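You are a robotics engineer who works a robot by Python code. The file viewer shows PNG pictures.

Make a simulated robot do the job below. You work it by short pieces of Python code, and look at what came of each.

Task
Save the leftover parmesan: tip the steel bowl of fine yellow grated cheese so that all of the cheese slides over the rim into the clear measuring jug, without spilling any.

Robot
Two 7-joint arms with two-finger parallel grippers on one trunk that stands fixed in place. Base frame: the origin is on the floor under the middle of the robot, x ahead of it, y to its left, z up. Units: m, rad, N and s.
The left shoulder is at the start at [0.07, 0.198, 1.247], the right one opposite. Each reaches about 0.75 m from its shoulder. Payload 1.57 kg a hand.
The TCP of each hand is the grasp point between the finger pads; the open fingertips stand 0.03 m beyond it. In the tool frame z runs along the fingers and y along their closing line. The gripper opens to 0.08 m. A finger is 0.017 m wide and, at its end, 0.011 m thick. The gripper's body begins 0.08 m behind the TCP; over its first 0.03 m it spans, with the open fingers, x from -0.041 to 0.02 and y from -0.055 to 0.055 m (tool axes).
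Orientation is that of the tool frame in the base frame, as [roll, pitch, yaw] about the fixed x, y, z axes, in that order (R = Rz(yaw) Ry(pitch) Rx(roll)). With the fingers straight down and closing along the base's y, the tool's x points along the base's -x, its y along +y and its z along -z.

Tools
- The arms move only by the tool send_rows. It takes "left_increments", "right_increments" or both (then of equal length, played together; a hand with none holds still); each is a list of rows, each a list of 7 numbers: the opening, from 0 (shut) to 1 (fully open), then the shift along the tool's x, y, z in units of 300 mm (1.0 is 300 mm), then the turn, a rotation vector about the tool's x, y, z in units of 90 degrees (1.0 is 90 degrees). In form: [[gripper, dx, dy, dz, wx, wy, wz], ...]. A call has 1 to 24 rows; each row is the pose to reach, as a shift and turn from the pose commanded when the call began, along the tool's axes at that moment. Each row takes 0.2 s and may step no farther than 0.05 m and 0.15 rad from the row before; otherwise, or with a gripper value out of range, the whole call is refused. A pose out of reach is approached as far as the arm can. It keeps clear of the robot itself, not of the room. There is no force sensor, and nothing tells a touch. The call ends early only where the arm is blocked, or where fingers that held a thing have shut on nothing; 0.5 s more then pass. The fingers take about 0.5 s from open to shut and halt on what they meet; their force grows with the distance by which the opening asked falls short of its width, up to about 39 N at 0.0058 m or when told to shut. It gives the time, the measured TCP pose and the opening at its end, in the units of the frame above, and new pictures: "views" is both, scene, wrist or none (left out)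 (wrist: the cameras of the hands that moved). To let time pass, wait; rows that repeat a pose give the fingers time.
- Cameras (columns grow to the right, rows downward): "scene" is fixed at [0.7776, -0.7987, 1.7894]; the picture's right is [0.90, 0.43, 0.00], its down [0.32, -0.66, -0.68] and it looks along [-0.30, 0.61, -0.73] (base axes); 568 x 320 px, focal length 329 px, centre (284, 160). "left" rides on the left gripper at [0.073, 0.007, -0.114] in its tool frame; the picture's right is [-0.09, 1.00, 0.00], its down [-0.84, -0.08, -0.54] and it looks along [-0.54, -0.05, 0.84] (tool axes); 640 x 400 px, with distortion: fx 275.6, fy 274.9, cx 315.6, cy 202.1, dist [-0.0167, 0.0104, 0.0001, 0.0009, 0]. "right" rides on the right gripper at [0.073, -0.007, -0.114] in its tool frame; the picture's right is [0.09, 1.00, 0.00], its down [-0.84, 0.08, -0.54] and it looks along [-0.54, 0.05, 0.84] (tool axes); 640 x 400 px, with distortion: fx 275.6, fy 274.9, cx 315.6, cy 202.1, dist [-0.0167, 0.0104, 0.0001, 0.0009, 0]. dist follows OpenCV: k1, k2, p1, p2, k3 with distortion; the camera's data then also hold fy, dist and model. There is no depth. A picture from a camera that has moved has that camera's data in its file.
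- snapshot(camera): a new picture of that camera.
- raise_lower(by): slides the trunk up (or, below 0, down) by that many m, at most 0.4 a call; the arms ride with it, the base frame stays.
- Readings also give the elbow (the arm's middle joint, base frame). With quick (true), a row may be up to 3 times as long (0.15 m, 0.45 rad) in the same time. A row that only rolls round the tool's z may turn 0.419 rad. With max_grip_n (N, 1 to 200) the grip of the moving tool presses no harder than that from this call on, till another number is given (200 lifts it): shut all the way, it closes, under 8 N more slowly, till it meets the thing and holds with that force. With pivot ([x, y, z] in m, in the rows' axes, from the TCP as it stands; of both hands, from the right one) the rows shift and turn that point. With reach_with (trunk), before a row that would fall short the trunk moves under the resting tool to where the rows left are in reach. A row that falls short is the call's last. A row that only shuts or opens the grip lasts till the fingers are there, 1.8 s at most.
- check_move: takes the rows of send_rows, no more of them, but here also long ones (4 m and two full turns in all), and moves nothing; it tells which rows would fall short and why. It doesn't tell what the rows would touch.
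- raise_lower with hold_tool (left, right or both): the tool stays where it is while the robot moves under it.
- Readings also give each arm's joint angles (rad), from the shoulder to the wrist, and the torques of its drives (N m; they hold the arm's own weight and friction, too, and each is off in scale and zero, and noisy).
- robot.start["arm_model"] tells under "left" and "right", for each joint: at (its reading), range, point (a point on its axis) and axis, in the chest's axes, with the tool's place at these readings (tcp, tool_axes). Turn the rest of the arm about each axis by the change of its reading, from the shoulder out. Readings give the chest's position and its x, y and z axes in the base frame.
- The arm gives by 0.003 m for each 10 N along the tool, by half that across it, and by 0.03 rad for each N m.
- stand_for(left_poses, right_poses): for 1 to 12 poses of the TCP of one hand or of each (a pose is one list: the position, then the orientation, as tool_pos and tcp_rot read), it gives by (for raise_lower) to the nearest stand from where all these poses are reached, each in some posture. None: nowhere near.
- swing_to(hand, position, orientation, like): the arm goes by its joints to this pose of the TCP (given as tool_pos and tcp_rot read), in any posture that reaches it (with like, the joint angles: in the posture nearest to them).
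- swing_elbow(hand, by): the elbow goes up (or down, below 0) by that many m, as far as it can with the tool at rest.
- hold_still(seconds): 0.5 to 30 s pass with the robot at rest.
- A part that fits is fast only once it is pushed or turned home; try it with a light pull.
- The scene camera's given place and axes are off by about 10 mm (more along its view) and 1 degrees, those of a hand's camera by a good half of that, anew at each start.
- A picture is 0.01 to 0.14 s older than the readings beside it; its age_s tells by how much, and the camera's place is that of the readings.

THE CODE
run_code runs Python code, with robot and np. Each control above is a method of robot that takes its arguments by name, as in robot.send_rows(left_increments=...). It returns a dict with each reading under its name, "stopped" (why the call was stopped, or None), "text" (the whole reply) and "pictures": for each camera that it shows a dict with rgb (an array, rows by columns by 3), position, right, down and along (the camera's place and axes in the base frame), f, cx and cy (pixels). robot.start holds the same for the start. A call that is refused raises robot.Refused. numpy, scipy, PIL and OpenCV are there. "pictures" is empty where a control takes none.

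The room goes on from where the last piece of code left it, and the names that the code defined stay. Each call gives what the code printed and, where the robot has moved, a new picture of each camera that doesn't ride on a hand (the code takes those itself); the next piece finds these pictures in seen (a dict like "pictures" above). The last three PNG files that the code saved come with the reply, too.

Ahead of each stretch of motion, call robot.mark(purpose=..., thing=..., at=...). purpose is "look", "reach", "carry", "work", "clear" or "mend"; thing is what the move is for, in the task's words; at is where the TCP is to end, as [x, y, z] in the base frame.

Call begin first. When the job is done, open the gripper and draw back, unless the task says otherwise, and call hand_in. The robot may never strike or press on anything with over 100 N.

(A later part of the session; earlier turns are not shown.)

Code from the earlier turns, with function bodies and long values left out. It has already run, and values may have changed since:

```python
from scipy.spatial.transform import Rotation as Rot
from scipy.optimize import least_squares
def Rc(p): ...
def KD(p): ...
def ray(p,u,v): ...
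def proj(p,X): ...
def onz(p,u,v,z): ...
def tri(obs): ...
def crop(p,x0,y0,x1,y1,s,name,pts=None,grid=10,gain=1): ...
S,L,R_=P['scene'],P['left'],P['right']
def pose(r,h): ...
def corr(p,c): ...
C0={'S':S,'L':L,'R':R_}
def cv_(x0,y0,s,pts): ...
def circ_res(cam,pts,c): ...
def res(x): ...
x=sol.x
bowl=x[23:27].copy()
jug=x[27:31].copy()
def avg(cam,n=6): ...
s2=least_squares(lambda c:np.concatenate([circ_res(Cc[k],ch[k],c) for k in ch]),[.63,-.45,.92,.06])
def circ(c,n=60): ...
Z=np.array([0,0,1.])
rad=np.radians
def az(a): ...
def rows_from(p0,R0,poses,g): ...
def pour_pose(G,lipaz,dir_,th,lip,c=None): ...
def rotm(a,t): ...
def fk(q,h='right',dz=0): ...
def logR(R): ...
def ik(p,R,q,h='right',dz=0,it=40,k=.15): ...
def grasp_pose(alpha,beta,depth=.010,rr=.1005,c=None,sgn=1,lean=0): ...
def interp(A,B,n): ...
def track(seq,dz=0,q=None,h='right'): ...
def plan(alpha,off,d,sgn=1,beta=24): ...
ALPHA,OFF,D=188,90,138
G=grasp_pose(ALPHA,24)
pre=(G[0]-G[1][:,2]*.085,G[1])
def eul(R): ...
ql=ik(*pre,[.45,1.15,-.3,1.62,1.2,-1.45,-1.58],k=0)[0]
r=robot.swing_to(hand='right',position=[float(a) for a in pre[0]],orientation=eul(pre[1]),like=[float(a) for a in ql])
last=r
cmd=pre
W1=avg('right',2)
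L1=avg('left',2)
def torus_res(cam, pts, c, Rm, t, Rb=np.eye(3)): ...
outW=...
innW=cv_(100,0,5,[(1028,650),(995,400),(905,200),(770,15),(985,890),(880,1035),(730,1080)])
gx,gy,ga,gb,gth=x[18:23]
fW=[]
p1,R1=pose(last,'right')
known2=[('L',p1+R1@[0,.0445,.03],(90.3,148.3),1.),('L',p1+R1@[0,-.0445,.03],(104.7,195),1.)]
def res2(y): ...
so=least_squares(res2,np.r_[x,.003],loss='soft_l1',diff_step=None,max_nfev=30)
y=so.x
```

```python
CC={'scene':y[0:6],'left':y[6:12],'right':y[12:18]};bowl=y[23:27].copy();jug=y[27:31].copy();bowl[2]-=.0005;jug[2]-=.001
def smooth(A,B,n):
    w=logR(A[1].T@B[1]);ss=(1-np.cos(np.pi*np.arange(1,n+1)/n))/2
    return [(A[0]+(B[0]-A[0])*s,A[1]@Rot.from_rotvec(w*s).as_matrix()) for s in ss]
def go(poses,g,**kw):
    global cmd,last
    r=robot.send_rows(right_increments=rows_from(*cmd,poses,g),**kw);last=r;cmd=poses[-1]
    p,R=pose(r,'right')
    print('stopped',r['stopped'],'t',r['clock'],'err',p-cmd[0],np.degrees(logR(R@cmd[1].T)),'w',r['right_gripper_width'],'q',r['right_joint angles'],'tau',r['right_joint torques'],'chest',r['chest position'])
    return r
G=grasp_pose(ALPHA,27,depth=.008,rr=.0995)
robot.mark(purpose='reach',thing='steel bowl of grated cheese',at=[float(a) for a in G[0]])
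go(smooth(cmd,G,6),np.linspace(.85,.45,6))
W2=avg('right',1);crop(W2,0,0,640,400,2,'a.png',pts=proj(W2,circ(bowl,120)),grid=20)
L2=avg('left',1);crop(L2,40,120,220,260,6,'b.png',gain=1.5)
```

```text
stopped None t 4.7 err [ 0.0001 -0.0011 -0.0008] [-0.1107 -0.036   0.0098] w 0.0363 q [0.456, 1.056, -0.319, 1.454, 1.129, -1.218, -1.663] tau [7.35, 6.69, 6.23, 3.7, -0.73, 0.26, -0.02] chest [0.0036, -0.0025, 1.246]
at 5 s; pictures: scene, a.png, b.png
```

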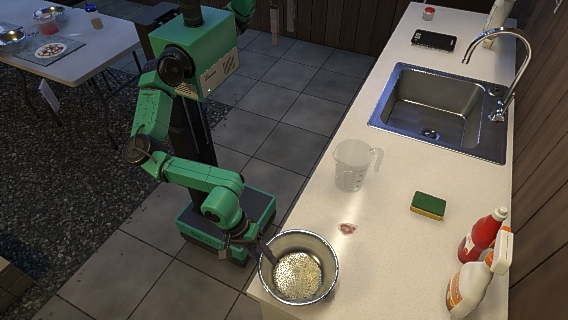

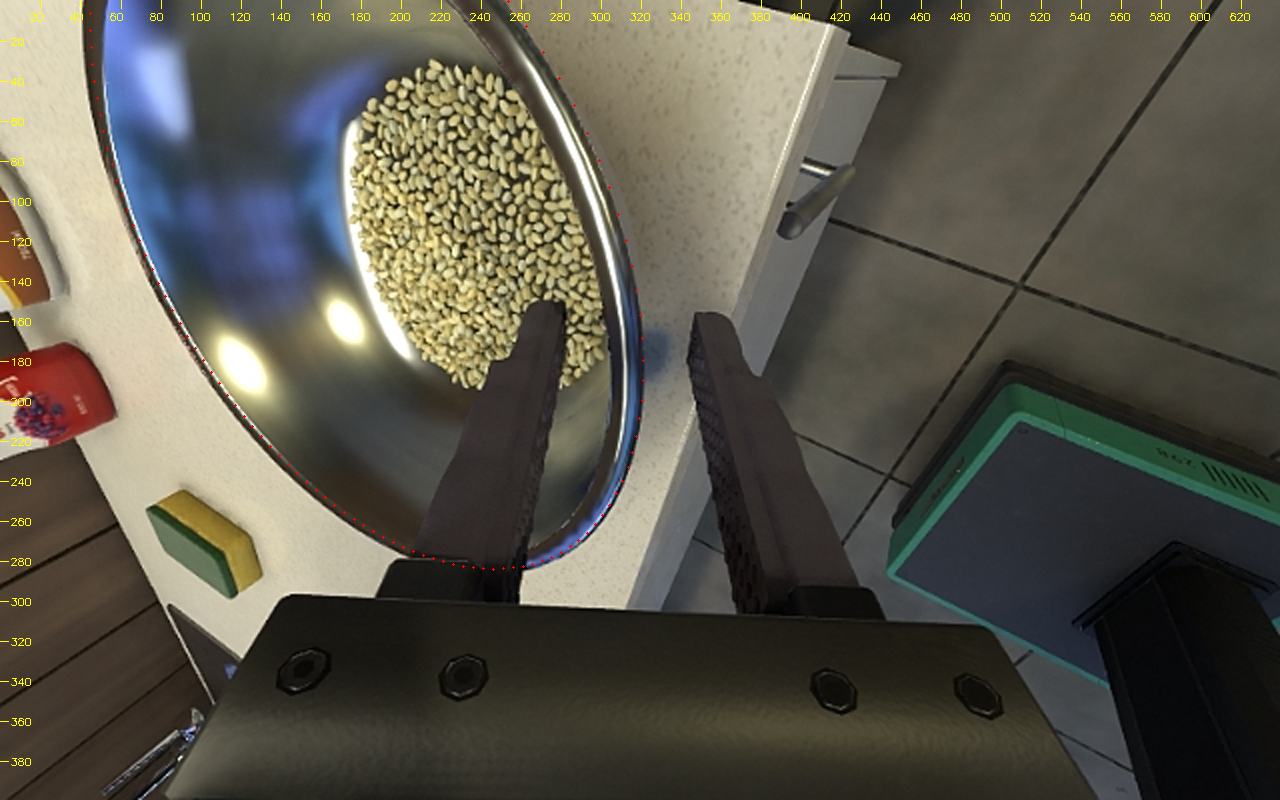

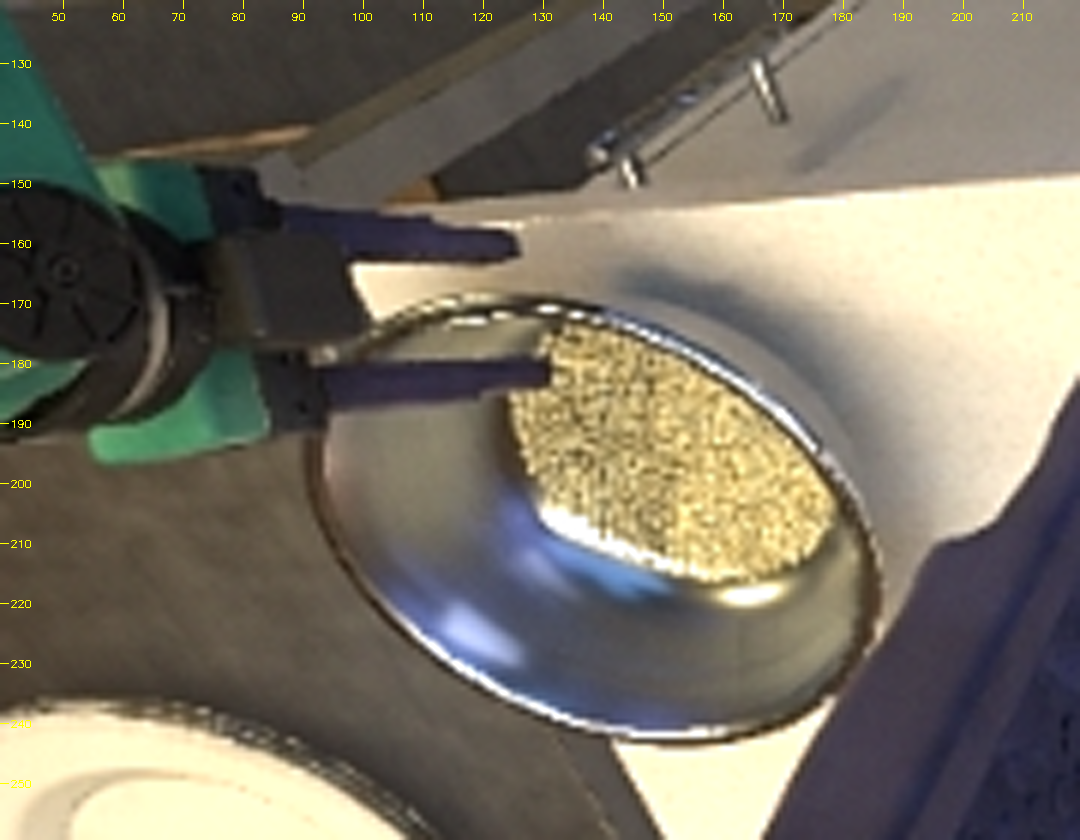

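```python
go([G,G,G],[.3,.15,0])
W3=avg('right',1);crop(W3,0,0,640,400,2,'a.png',pts=proj(W3,circ(bowl,120)),grid=20)
L2=avg('left',1);crop(L2,40,120,220,260,6,'b.png',gain=1.5)
```

```text
stopped None t 6.1 err [ 0.0001 -0.0009 -0.0008] [ 0.0119  0.3283 -0.0474] w 0.0087 q [0.464, 1.054, -0.323, 1.449, 1.129, -1.225, -1.665] tau [7.39, 6.81, 5.9, 3.57, -0.77, 0.18, 0.02] chest [0.0037, -0.0025, 1.246]
at 6 s; pictures: scene, a.png, b.png
```

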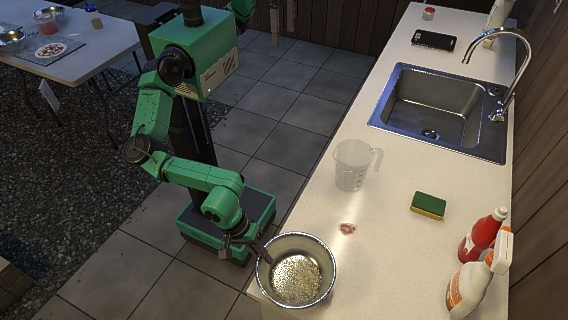

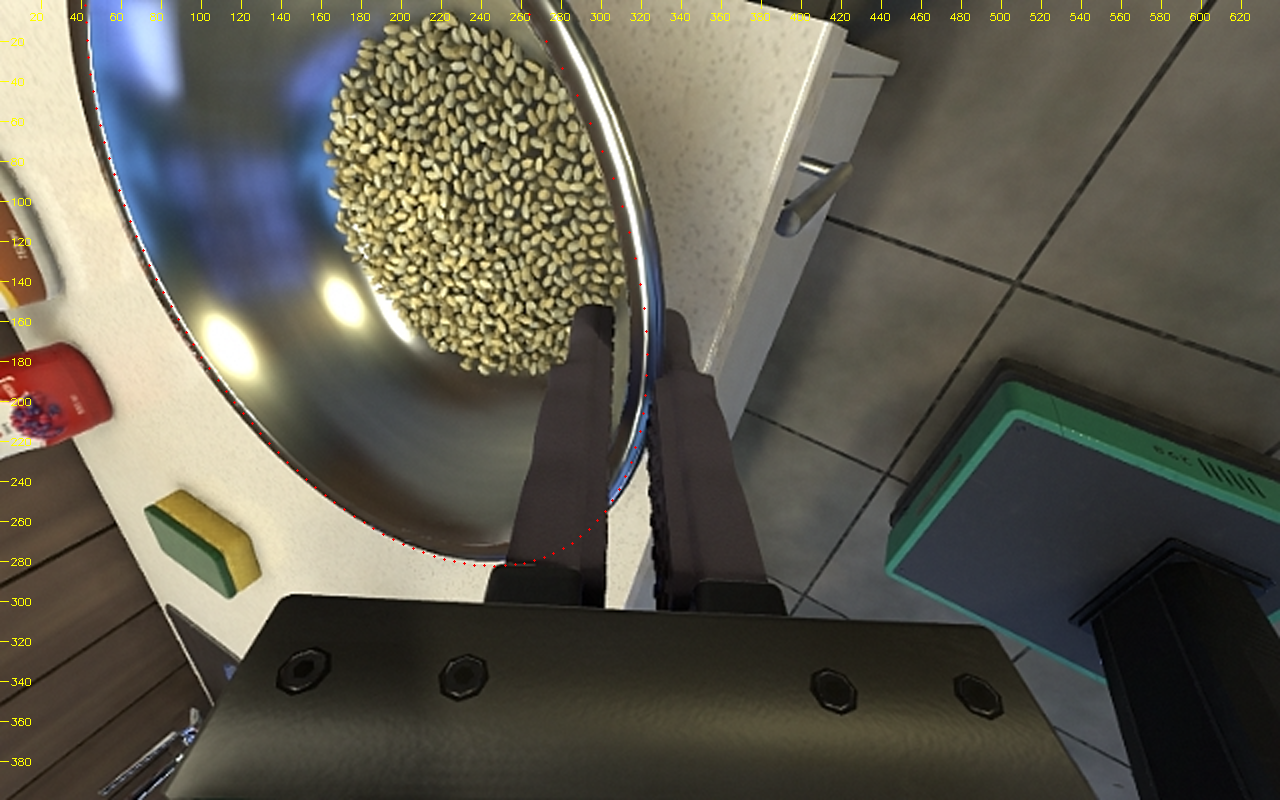

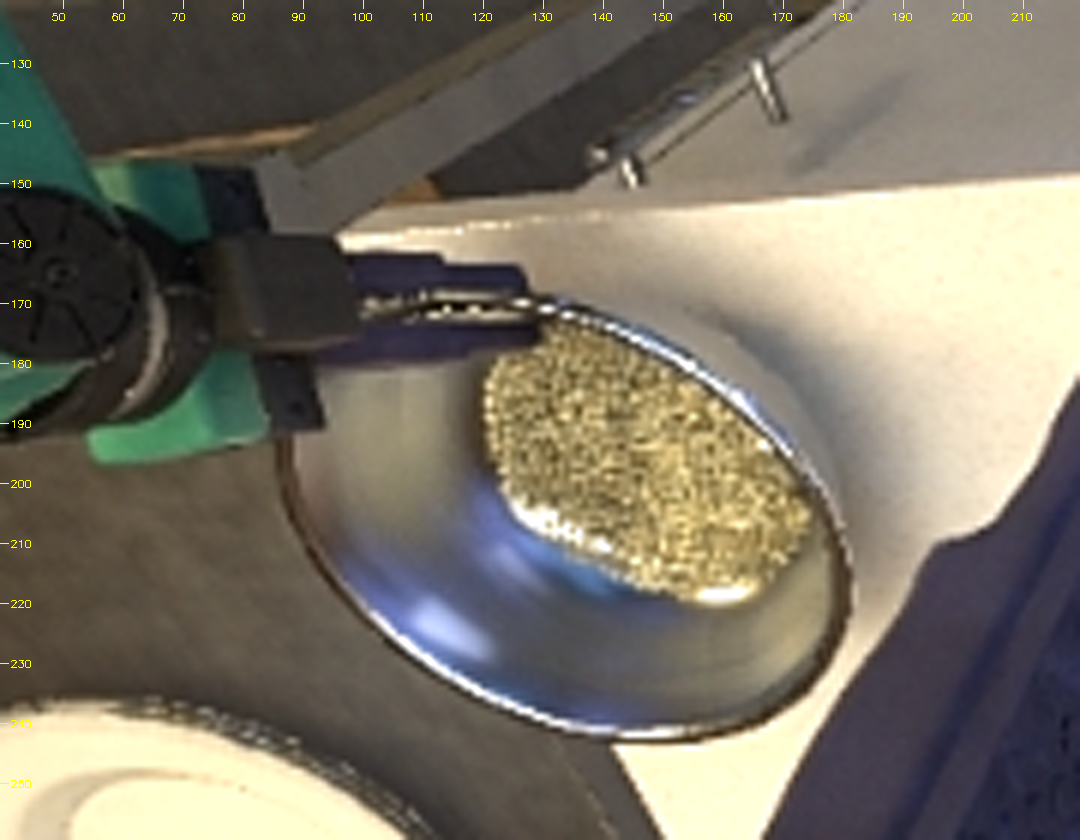

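```python
S2=avg('scene',1)
T=.0035;RM=bowl[3]-T
def fit_bowl(obs,c0,R0):
    def f(z):
        Rb=R0@Rot.from_rotvec([z[3],z[4],0]).as_matrix()
        return np.concatenate([torus_res(cam,pts,z[:3],RM,T,Rb)*w for cam,pts,w in obs])
    s=least_squares(f,np.r_[c0,0,0],loss='soft_l1',x_scale=[.001]*3+[.01]*2)
    return s.x[:3],R0@Rot.from_rotvec([s.x[3],s.x[4],0]).as_matrix(),s.fun
w2=cv_(0,0,2,[(83,20),(93,120),(130,245),(200,380),(290,484),(400,551),(540,569),(605,530),(640,420),(641,310),(610,190),(560,85),(510,8)])
w3=cv_(0,0,2,[(74,20),(86,120),(122,245),(200,390),(290,484),(400,544),(480,561),(632,465),(664,330),(655,220),(630,110),(585,8)])
l3=cv_(40,120,6,[(276,460),(310,570),(420,675),(680,745),(810,700),(852,595),(800,460),(700,365),(520,291)])
print(fit_bowl([(W2,w2,1)],bowl[:3],np.eye(3)))
print(fit_bowl([(W3,w3,1)],bowl[:3],np.eye(3)))
cb,Rb,f=fit_bowl([(W3,w3,1),(L2,l3,2)],bowl[:3],np.eye(3));print(cb,Rb[:,2],f)
def ring(c,Rb,r=None,h=0,n=90):
    a=np.linspace(0,2*np.pi,n,endpoint=False);r=bowl[3] if r is None else r
    return c+np.c_[r*np.cos(a),r*np.sin(a),0*a+h]@Rb.T
crop(W3,0,0,400,320,3,'a.png',pts=proj(W3,ring(cb,Rb)),grid=20)
crop(S2,220,200,370,320,7,'b.png',pts=proj(S2,ring(cb,Rb)))
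```

```text
(array([ 0.6319, -0.4507,  0.9793]), array([[ 1.    , -0.    , -0.0028],
       [-0.    ,  1.    , -0.0074],
       [ 0.0028,  0.0074,  1.    ]]), array([-0.0399, -0.3543, -0.1277,  0.8244,  0.6001, -2.4133, -0.1643,
        3.2469, -0.9377,  0.0785, -0.0365, -0.2451,  0.3587]))
(array([ 0.6325, -0.4605,  0.9779]), array([[ 0.9997, -0.0009, -0.0262],
       [-0.0009,  0.9977, -0.0685],
       [ 0.0262,  0.0685,  0.9973]]), array([-0.1784, -0.3843,  0.1471,  1.0257,  0.267 , -1.6402, -0.0598,
        1.4084, -0.3481, -1.6519,  0.0846,  0.7332]))
[ 0.6311 -0.4618  0.9799] [-0.0148 -0.038   0.9992] [-2.0958 -1.2209  0.5425  2.5591  2.0706 -0.5527 -0.213  -0.077  -0.5895
 -1.2655  0.6147  0.8662  0.6255  2.3355  1.6359 -1.3255  0.3436  0.5305
  0.5405  0.6801  1.168 ]
at 6 s; pictures: a.png, b.png
```

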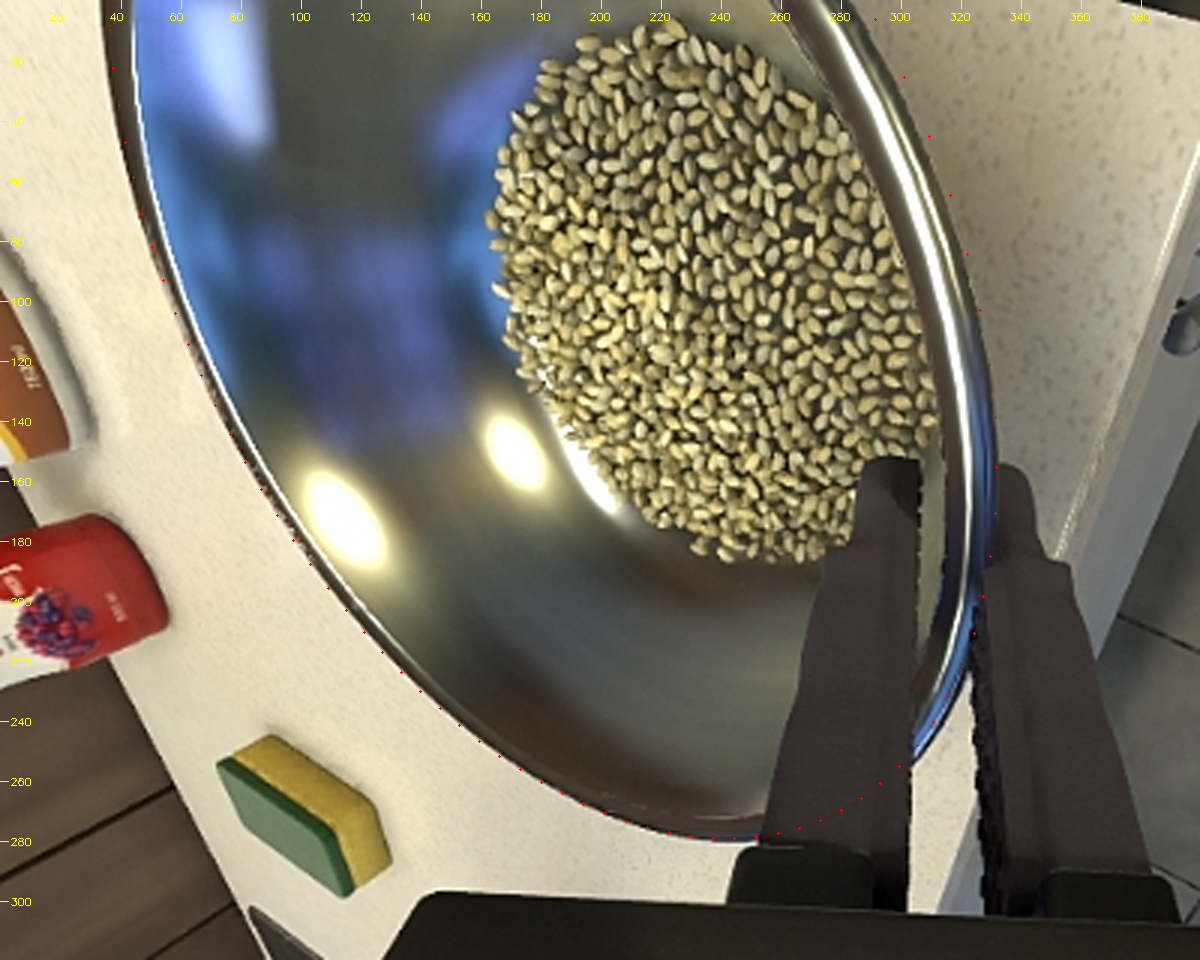

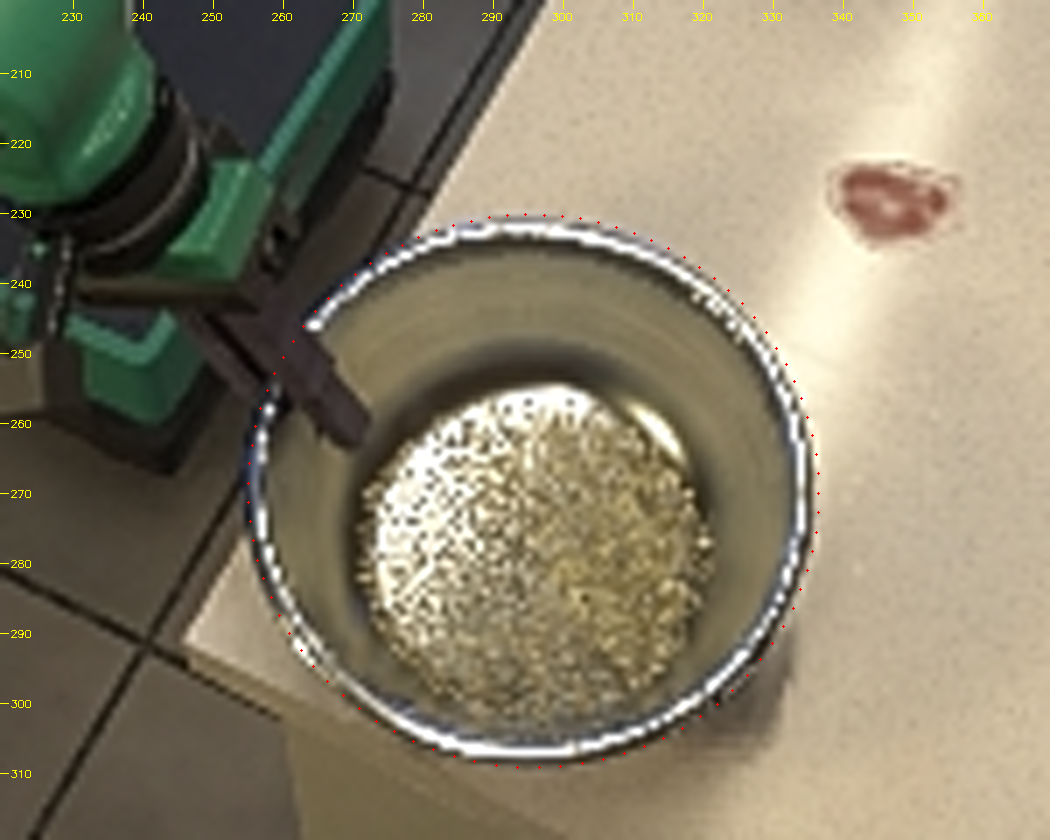

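```python
pg,Rg=pose(last,'right');cb_g,Rb_g=cb.copy(),Rb.copy()
up=(G[0]+[0,.01,.06],G[1])
robot.mark(purpose='carry',thing='steel bowl of grated cheese',at=[float(a) for a in up[0]])
go(smooth(cmd,up,5),0)
W4=avg('right',1);L4=avg('left',1);S4=avg('scene',1)
p,R=pose(last,'right');c4=p+R@Rg.T@(cb_g-pg);R4=R@Rg.T@Rb_g
crop(W4,0,0,400,320,3,'a.png',pts=proj(W4,ring(c4,R4)),grid=20)
crop(S4,220,180,370,320,7,'b.png',pts=proj(S4,ring(c4,R4)))
crop(L4,40,140,220,280,6,'c.png',gain=1.5,pts=proj(L4,ring(c4,R4)))
```

```text
stopped None t 7.5 err [-0.0004 -0.0005  0.0018] [-0.0125  0.4985  0.0673] w 0.0088 q [0.555, 1.1, -0.302, 1.545, 1.162, -1.379, -1.593] tau [8.45, 6.16, 7.24, 3.53, -0.91, 0.55, -0.07] chest [0.0032, -0.0021, 1.2463]
at 7 s; pictures: scene, a.png, b.png, c.png
```

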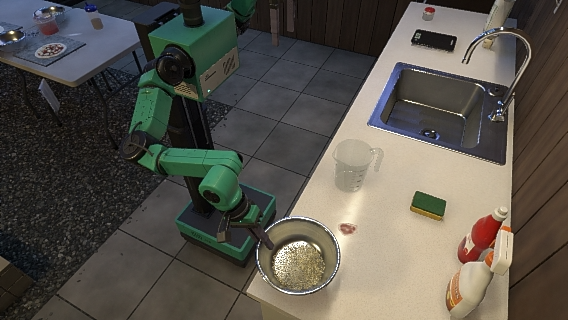

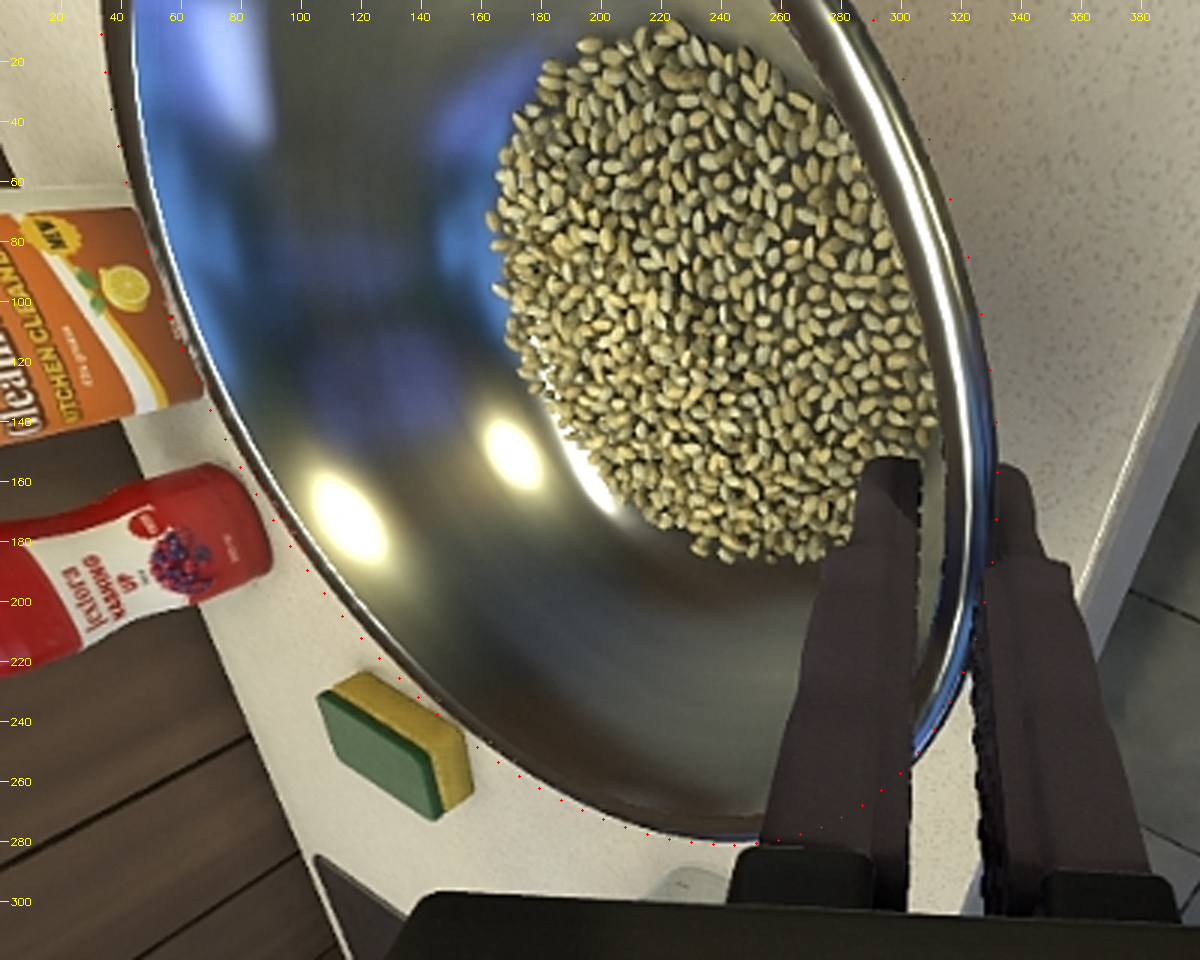

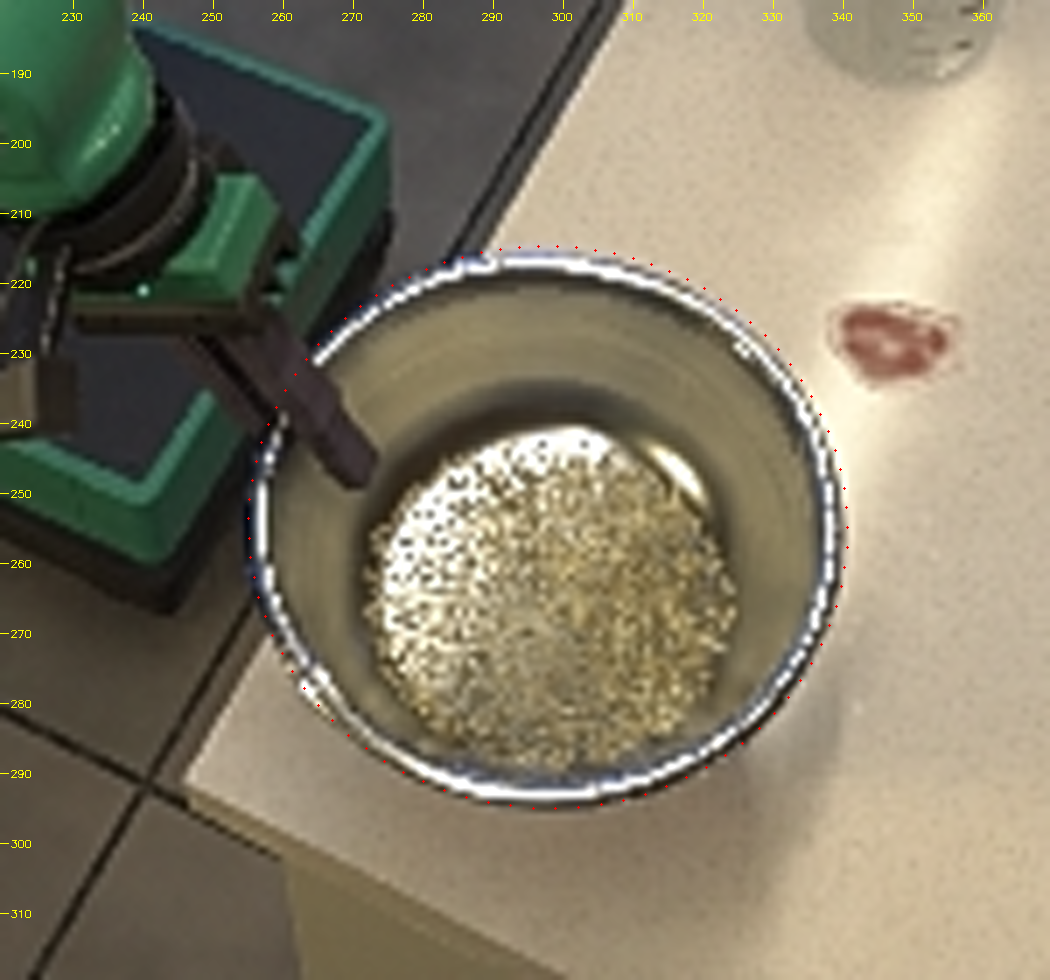

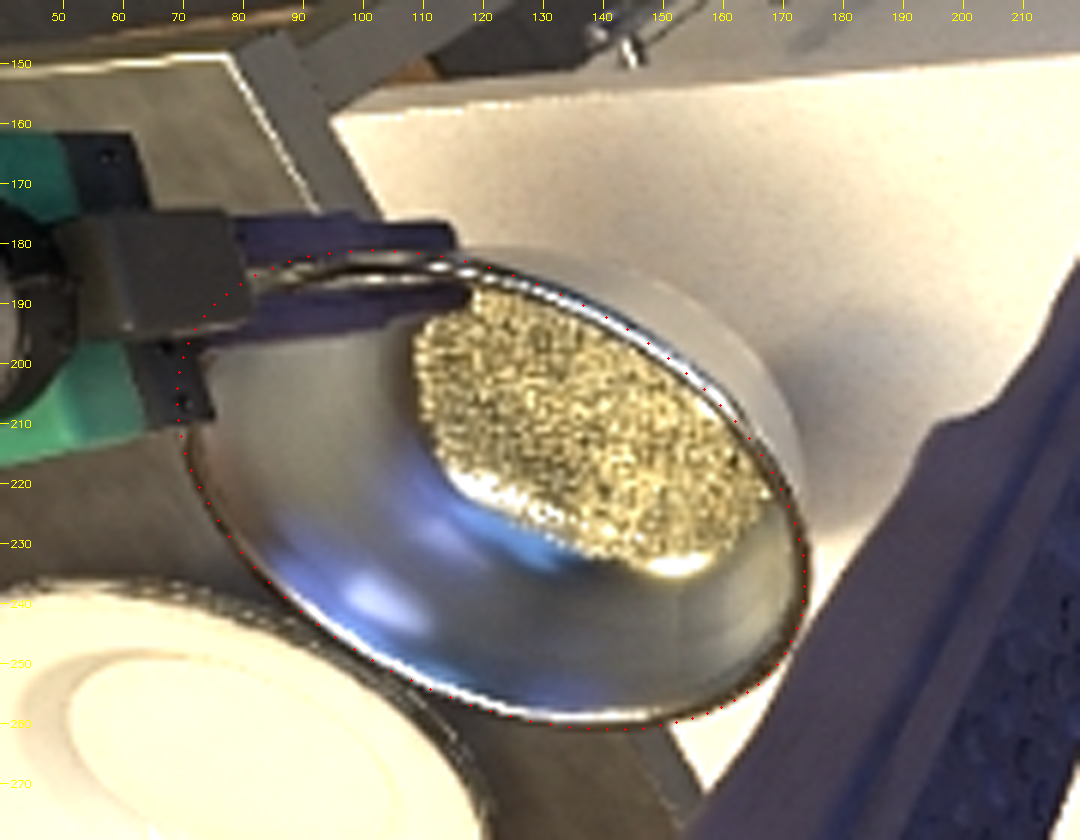

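```python
Sc,Lc=corr(S,CC['scene']),corr(L,CC['left'])
print('handle',tri([(Sc,379,149.5),(Lc,328.5,241)]),'spout',tri([(Sc,332,154),(Lc,275.5,206.5)]))
# bowl in tool frame
cT=Rg.T@(cb_g-[0,0,.0005]-pg);nT=Rg.T@np.array([-.012,-.03,1]);nT/=np.linalg.norm(nT)
eT=-cT-nT*(-cT@nT);eT/=np.linalg.norm(eT)   # centre -> grasp
OFF=88;D=136
lT=rotm(nT,-rad(OFF))@eT
BT=np.c_[lT,np.cross(nT,lT),nT];lipT=cT+lT*.102
def PP(d,th,lip):
    Bw=rotm(Z,rad(d))@rotm([0,1,0],rad(th));R=Bw@BT.T;return np.array(lip)-R@lipT,R
prof=np.array([(.101,.003),(.1045,0),(.104,-.004),(.100,-.007),(.081,-.052),(.069,-.066),(.055,-.070),(0,-.070)])
pp=np.concatenate([np.linspace(a,b,max(2,int(np.linalg.norm(a-b)/.003))) for a,b in zip(prof[:-1],prof[1:])])
a=np.linspace(0,2*np.pi,150,endpoint=False)
BP=np.concatenate([np.c_[r*np.cos(a),r*np.sin(a),0*a+h] for r,h in pp])@BT.T+cT
from scipy.spatial import cKDTree
box=lambda xs,ys,zs:np.array(np.meshgrid(np.linspace(*xs,10),np.linspace(*ys,14),np.linspace(*zs,14))).reshape(3,-1).T
HP=np.r_[box((-.041,.03),(-.06,.06),(-.16,-.075)),box((-.009,.009),(-.02,.02),(-.08,.03)),box((-.045,.045),(-.045,.045),(-.26,-.16))]
JP=np.concatenate([circ([jug[0],jug[1],jug[2]-h,jug[3]-h*.1],120) for h in np.arange(0,.14,.01)]+[[jug[:3]+az(A)*r+Z*.002 for r in np.arange(.06,.105,.003) for A in(30,38,46)],[jug[:3]+az(A)*r for r in (.063,.068) for A in(210,218,226)]])
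JT=cKDTree(JP)
def clear(X): return JT.query(X[0]+BP@X[1].T)[0].min(),JT.query(X[0]+HP@X[1].T)[0].min()
for th in [15,20,30,40,50,60,70,80,90,100,110,120,130,140]:
    for h in np.arange(-.01,.1,.001):
        X=PP(D,th,jug[:3]-az(D)*.012+Z*h);c=clear(X)
        if c[0]>.010: break
    print(th,round(h,3),np.round(c,3),X[0])
Bw=cmd[1]@BT;print(np.degrees(np.arctan2(Bw[1,0],Bw[0,0])),cmd[0]+cmd[1]@lipT)
```

```text
handle (array([ 0.7162, -0.024 ,  1.0411]), [array([-0.8,  0.5]), array([0.8, 1.1])]) spout (array([ 0.5968, -0.1225,  1.0626]), [array([ 0.3, -0.1]), array([-0.3, -0.4])])
15 0.066 [0.011 0.089] [ 0.6653 -0.2194  1.1363]
20 0.059 [0.01 0.09] [ 0.6638 -0.218   1.1377]
30 0.047 [0.011 0.091] [ 0.6595 -0.2138  1.1418]
40 0.037 [0.011 0.093] [ 0.6532 -0.2077  1.1467]
50 0.026 [0.01  0.092] [ 0.6451 -0.1999  1.1488]
60 0.017 [0.01  0.091] [ 0.6355 -0.1906  1.1508]
70 0.009 [0.011 0.09 ] [ 0.6247 -0.1802  1.1512]
80 0.001 [0.011 0.079] [ 0.613  -0.1689  1.149 ]
90 -0.001 [0.011 0.07 ] [ 0.6007 -0.157   1.1498]
100 -0.002 [0.01  0.062] [ 0.5883 -0.1451  1.1486]
110 -0.001 [0.01  0.058] [ 0.5761 -0.1333  1.1465]
120 -0.0 [0.011 0.056] [ 0.5645 -0.122   1.1414]
130 0.001 [0.011 0.057] [ 0.5538 -0.1117  1.1336]
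140 0.003 [0.011 0.055] [ 0.5444 -0.1026  1.1244]
95.20735339214957 [ 0.6217 -0.3493  1.0436]
at 7 s; pictures: none, as the robot has not moved
```

```python
from scipy.interpolate import PchipInterpolator
HH=PchipInterpolator([15,25,30,40,50,60,70,80,90,100,110,120,130,145],[.076,.061,.054,.042,.031,.021,.011,.003,0,-.001,0,.001,.002,.005])
JO=np.zeros(3)
def PT(th,back=.012): return PP(D,th,jug[:3]+JO-az(D)*back+Z*float(HH(th)))
def bez(A,B,c1,c2,n):
    w=logR(A[1].T@B[1]);out=[]
    for s in (1-np.cos(np.pi*np.arange(1,n+1)/n))/2:
        out.append(((1-s)**3*A[0]+3*s*(1-s)**2*c1+3*s*s*(1-s)*c2+s**3*B[0],A[1]@Rot.from_rotvec(w*s).as_matrix()))
    return out
E=PT(25)
path=bez(cmd,E,cmd[0]+[.01,.03,.07],E[0]+[-.04,-.08,.005],16)
for X in path: print(X[0],np.round(clear(X),3),round(np.degrees(np.arccos((X[1]@nT)[2]))),X[0]+X[1]@cT)
print(robot.check_move(right_increments=rows_from(*cmd,path+[PT(t) for t in (40,55,70,85,100,115,130,145)],0))['text'])
print('bottles',tri([(Sc,470,250),(Lc,283,297)]),onz(Sc,459,255,.91),onz(Sc,447,300,.91))
```

```text
[ 0.5379 -0.4549  1.0333] [0.21 0.3 ] 2 [ 0.6312 -0.4493  1.0429]
[ 0.5391 -0.4519  1.0392] [0.205 0.297] 2 [ 0.6321 -0.4444  1.0492]
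[ 0.5415 -0.4462  1.0486] [0.196 0.293] 2 [ 0.6342 -0.4354  1.0592]
[ 0.5459 -0.4367  1.0607] [0.183 0.285] 3 [ 0.6379 -0.4216  1.0721]
[ 0.5527 -0.4227  1.0748] [0.165 0.273] 5 [ 0.6437 -0.4024  1.0868]
[ 0.5624 -0.4039  1.0897] [0.144 0.258] 7 [ 0.6517 -0.3778  1.1023]
[ 0.5745 -0.3809  1.1044] [0.12  0.234] 10 [ 0.6617 -0.3485  1.1173]
[ 0.5885 -0.3547  1.1177] [0.098 0.208] 12 [ 0.6731 -0.3159  1.1307]
[ 0.6034 -0.3271  1.1289] [0.079 0.182] 15 [ 0.6849 -0.2822  1.1416]
[ 0.618  -0.3     1.1375] [0.059 0.158] 17 [ 0.6961 -0.2493  1.1496]
[ 0.6313 -0.2752  1.1433] [0.043 0.138] 19 [ 0.706  -0.2195  1.1546]
[ 0.6424 -0.254   1.1466] [0.032 0.122] 21 [ 0.714  -0.1941  1.1571]
[ 0.6511 -0.2373  1.148 ] [0.026 0.111] 23 [ 0.7199 -0.1741  1.1576]
[ 0.6572 -0.2255  1.1482] [0.022 0.103] 24 [ 0.7238 -0.1599  1.1571]
[ 0.6608 -0.2185  1.148 ] [0.019 0.098] 25 [ 0.726  -0.1515  1.1565]
[ 0.6619 -0.2161  1.1479] [0.018 0.097] 25 [ 0.7267 -0.1487  1.1562]
every row is in reach
bottles (array([ 1.0421, -0.1836,  0.926 ]), [array([-1.1,  0.6]), array([0.6, 0.9])]) [ 1.0231 -0.1987  0.91  ] [ 1.0096 -0.3442  0.91  ]
at 7 s; pictures: scene
```

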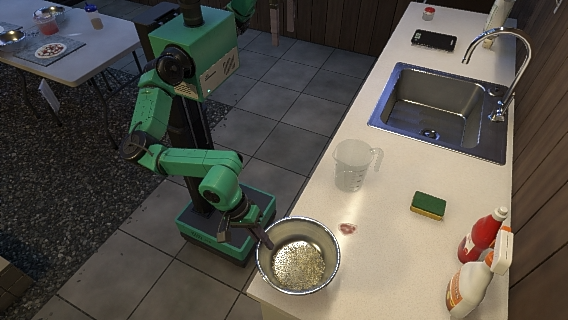

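```python
def look(overlay=True):
    global Wn,Ln,Sn
    Wn=avg('right',1);Ln=avg('left',1);Sn=avg('scene',1)
    p,R=pose(last,'right');c=p+R@cT;Rb=R@BT
    print('lip-jug',p+R@lipT-jug[:3],'tilt',np.degrees(np.arccos(Rb[2,2])))
    X=np.r_[ring(c,Rb),circ(jug)]
    f=lambda cam:proj(cam,X) if overlay else None
    crop(Wn,0,0,400,340,3,'a.png',pts=f(Wn),grid=20)
    crop(Sn,290,90,450,230,7,'b.png',pts=f(Sn))
    crop(Ln,210,150,390,320,6,'c.png',gain=1.3,pts=f(Ln))
robot.mark(purpose='carry',thing='steel bowl of grated cheese',at=[float(a) for a in E[0]])
go(path,0);look()
```

```text
stopped None t 11.0 err [ 0.0016  0.0008 -0.0007] [0.2311 0.1637 0.0245] w 0.0087 q [1.218, 0.546, -0.822, 1.401, 0.824, -1.496, -1.957] tau [12.88, 0.5, 5.93, 3.79, -1.32, 0.57, 0.03] chest [0.0043, 0.0001, 1.2459]
lip-jug [ 0.0101 -0.0074  0.0609] tilt 24.721815096000025
at 11 s; pictures: scene, a.png, b.png, c.png
```

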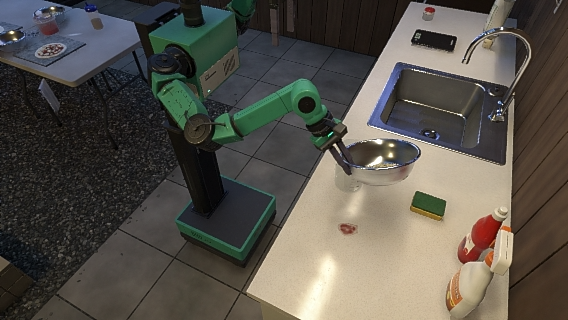

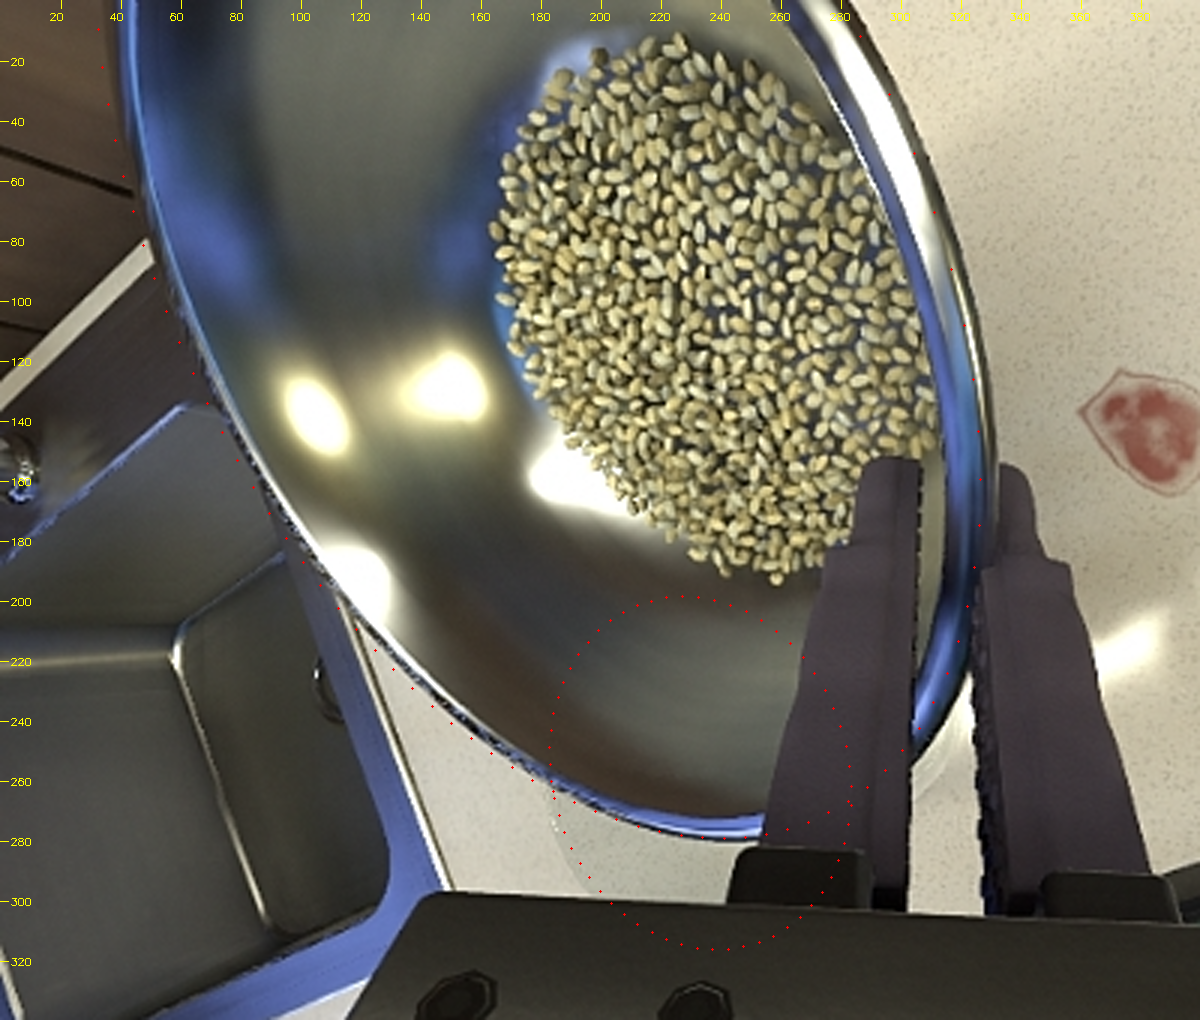

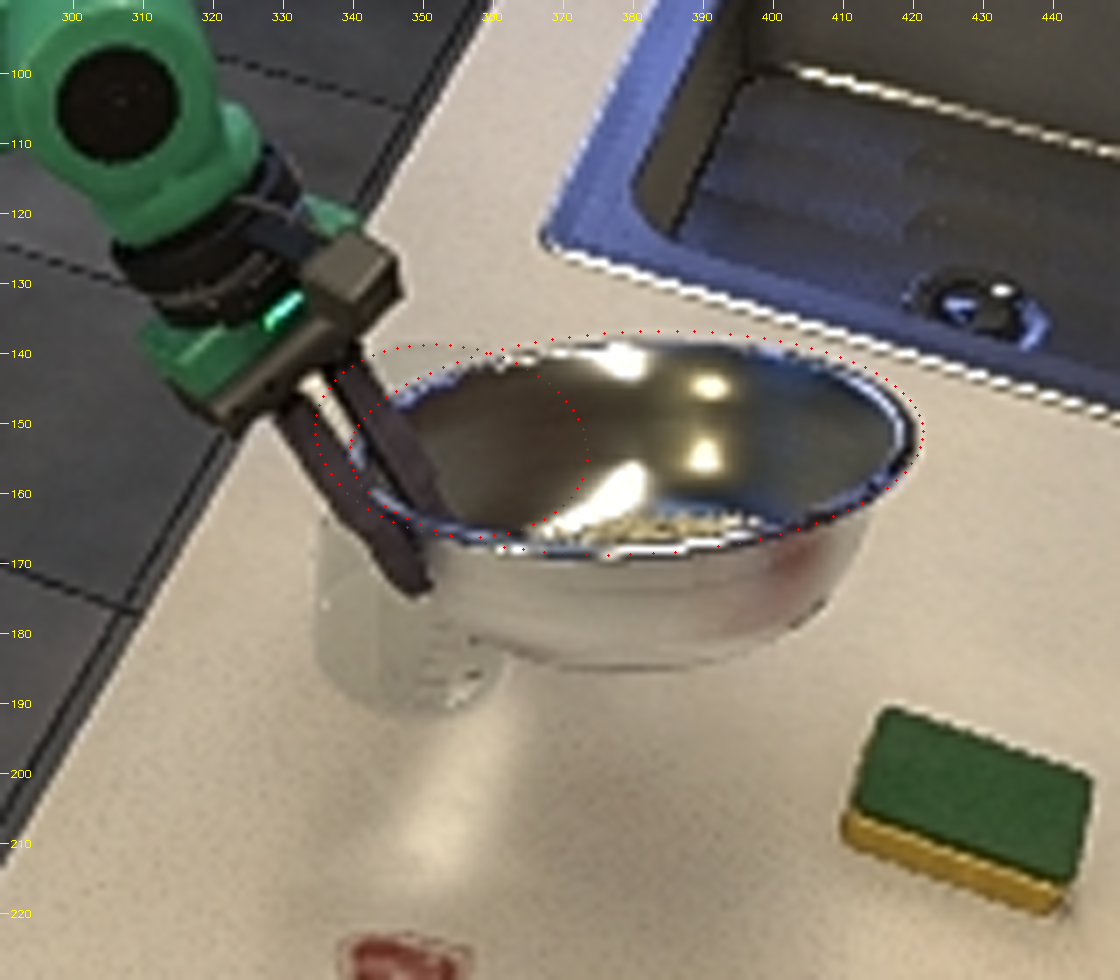

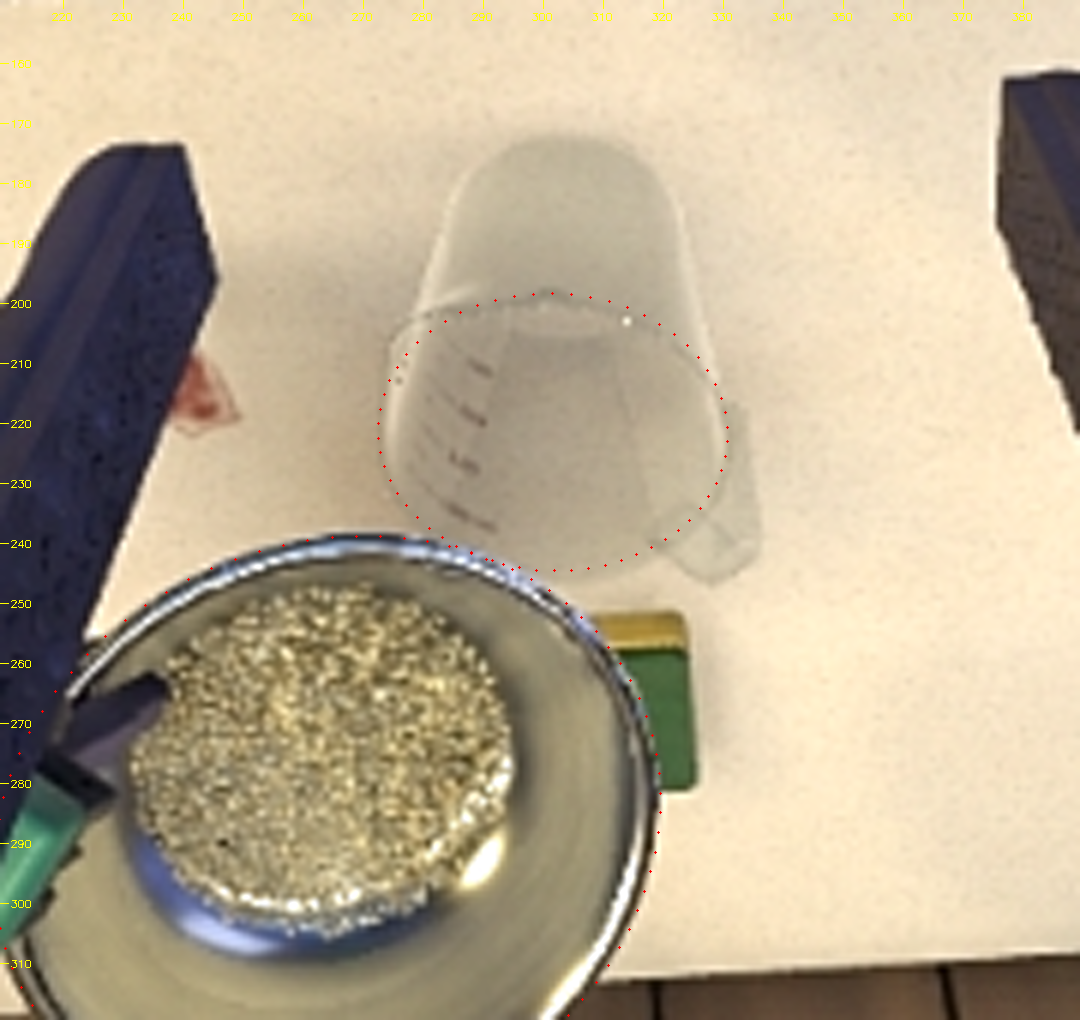

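```python
def ramp(a,b,n):
    v=np.minimum(np.minimum(np.arange(1,n+1),np.arange(n,0,-1))/2.5,1);return a+(b-a)*np.cumsum(v)/v.sum()
path=[PT(t) for t in ramp(25,65,17)]
robot.mark(purpose='work',thing='grated cheese into the measuring jug',at=[float(a) for a in path[-1][0]])
go(path,0);look()
```

```text
stopped None t 14.7 err [-0.0006 -0.0002  0.0002] [ 0.257   0.0024 -0.0764] w 0.0087 q [1.0, 0.686, -1.108, 1.84, 0.035, -1.388, -1.696] tau [10.68, 0.98, 7.28, 3.38, -1.75, 0.28, 0.05] chest [0.004, 0.0003, 1.2459]
lip-jug [ 0.0081 -0.0082  0.0165] tilt 64.81978007951972
at 15 s; pictures: scene, a.png, b.png, c.png
```

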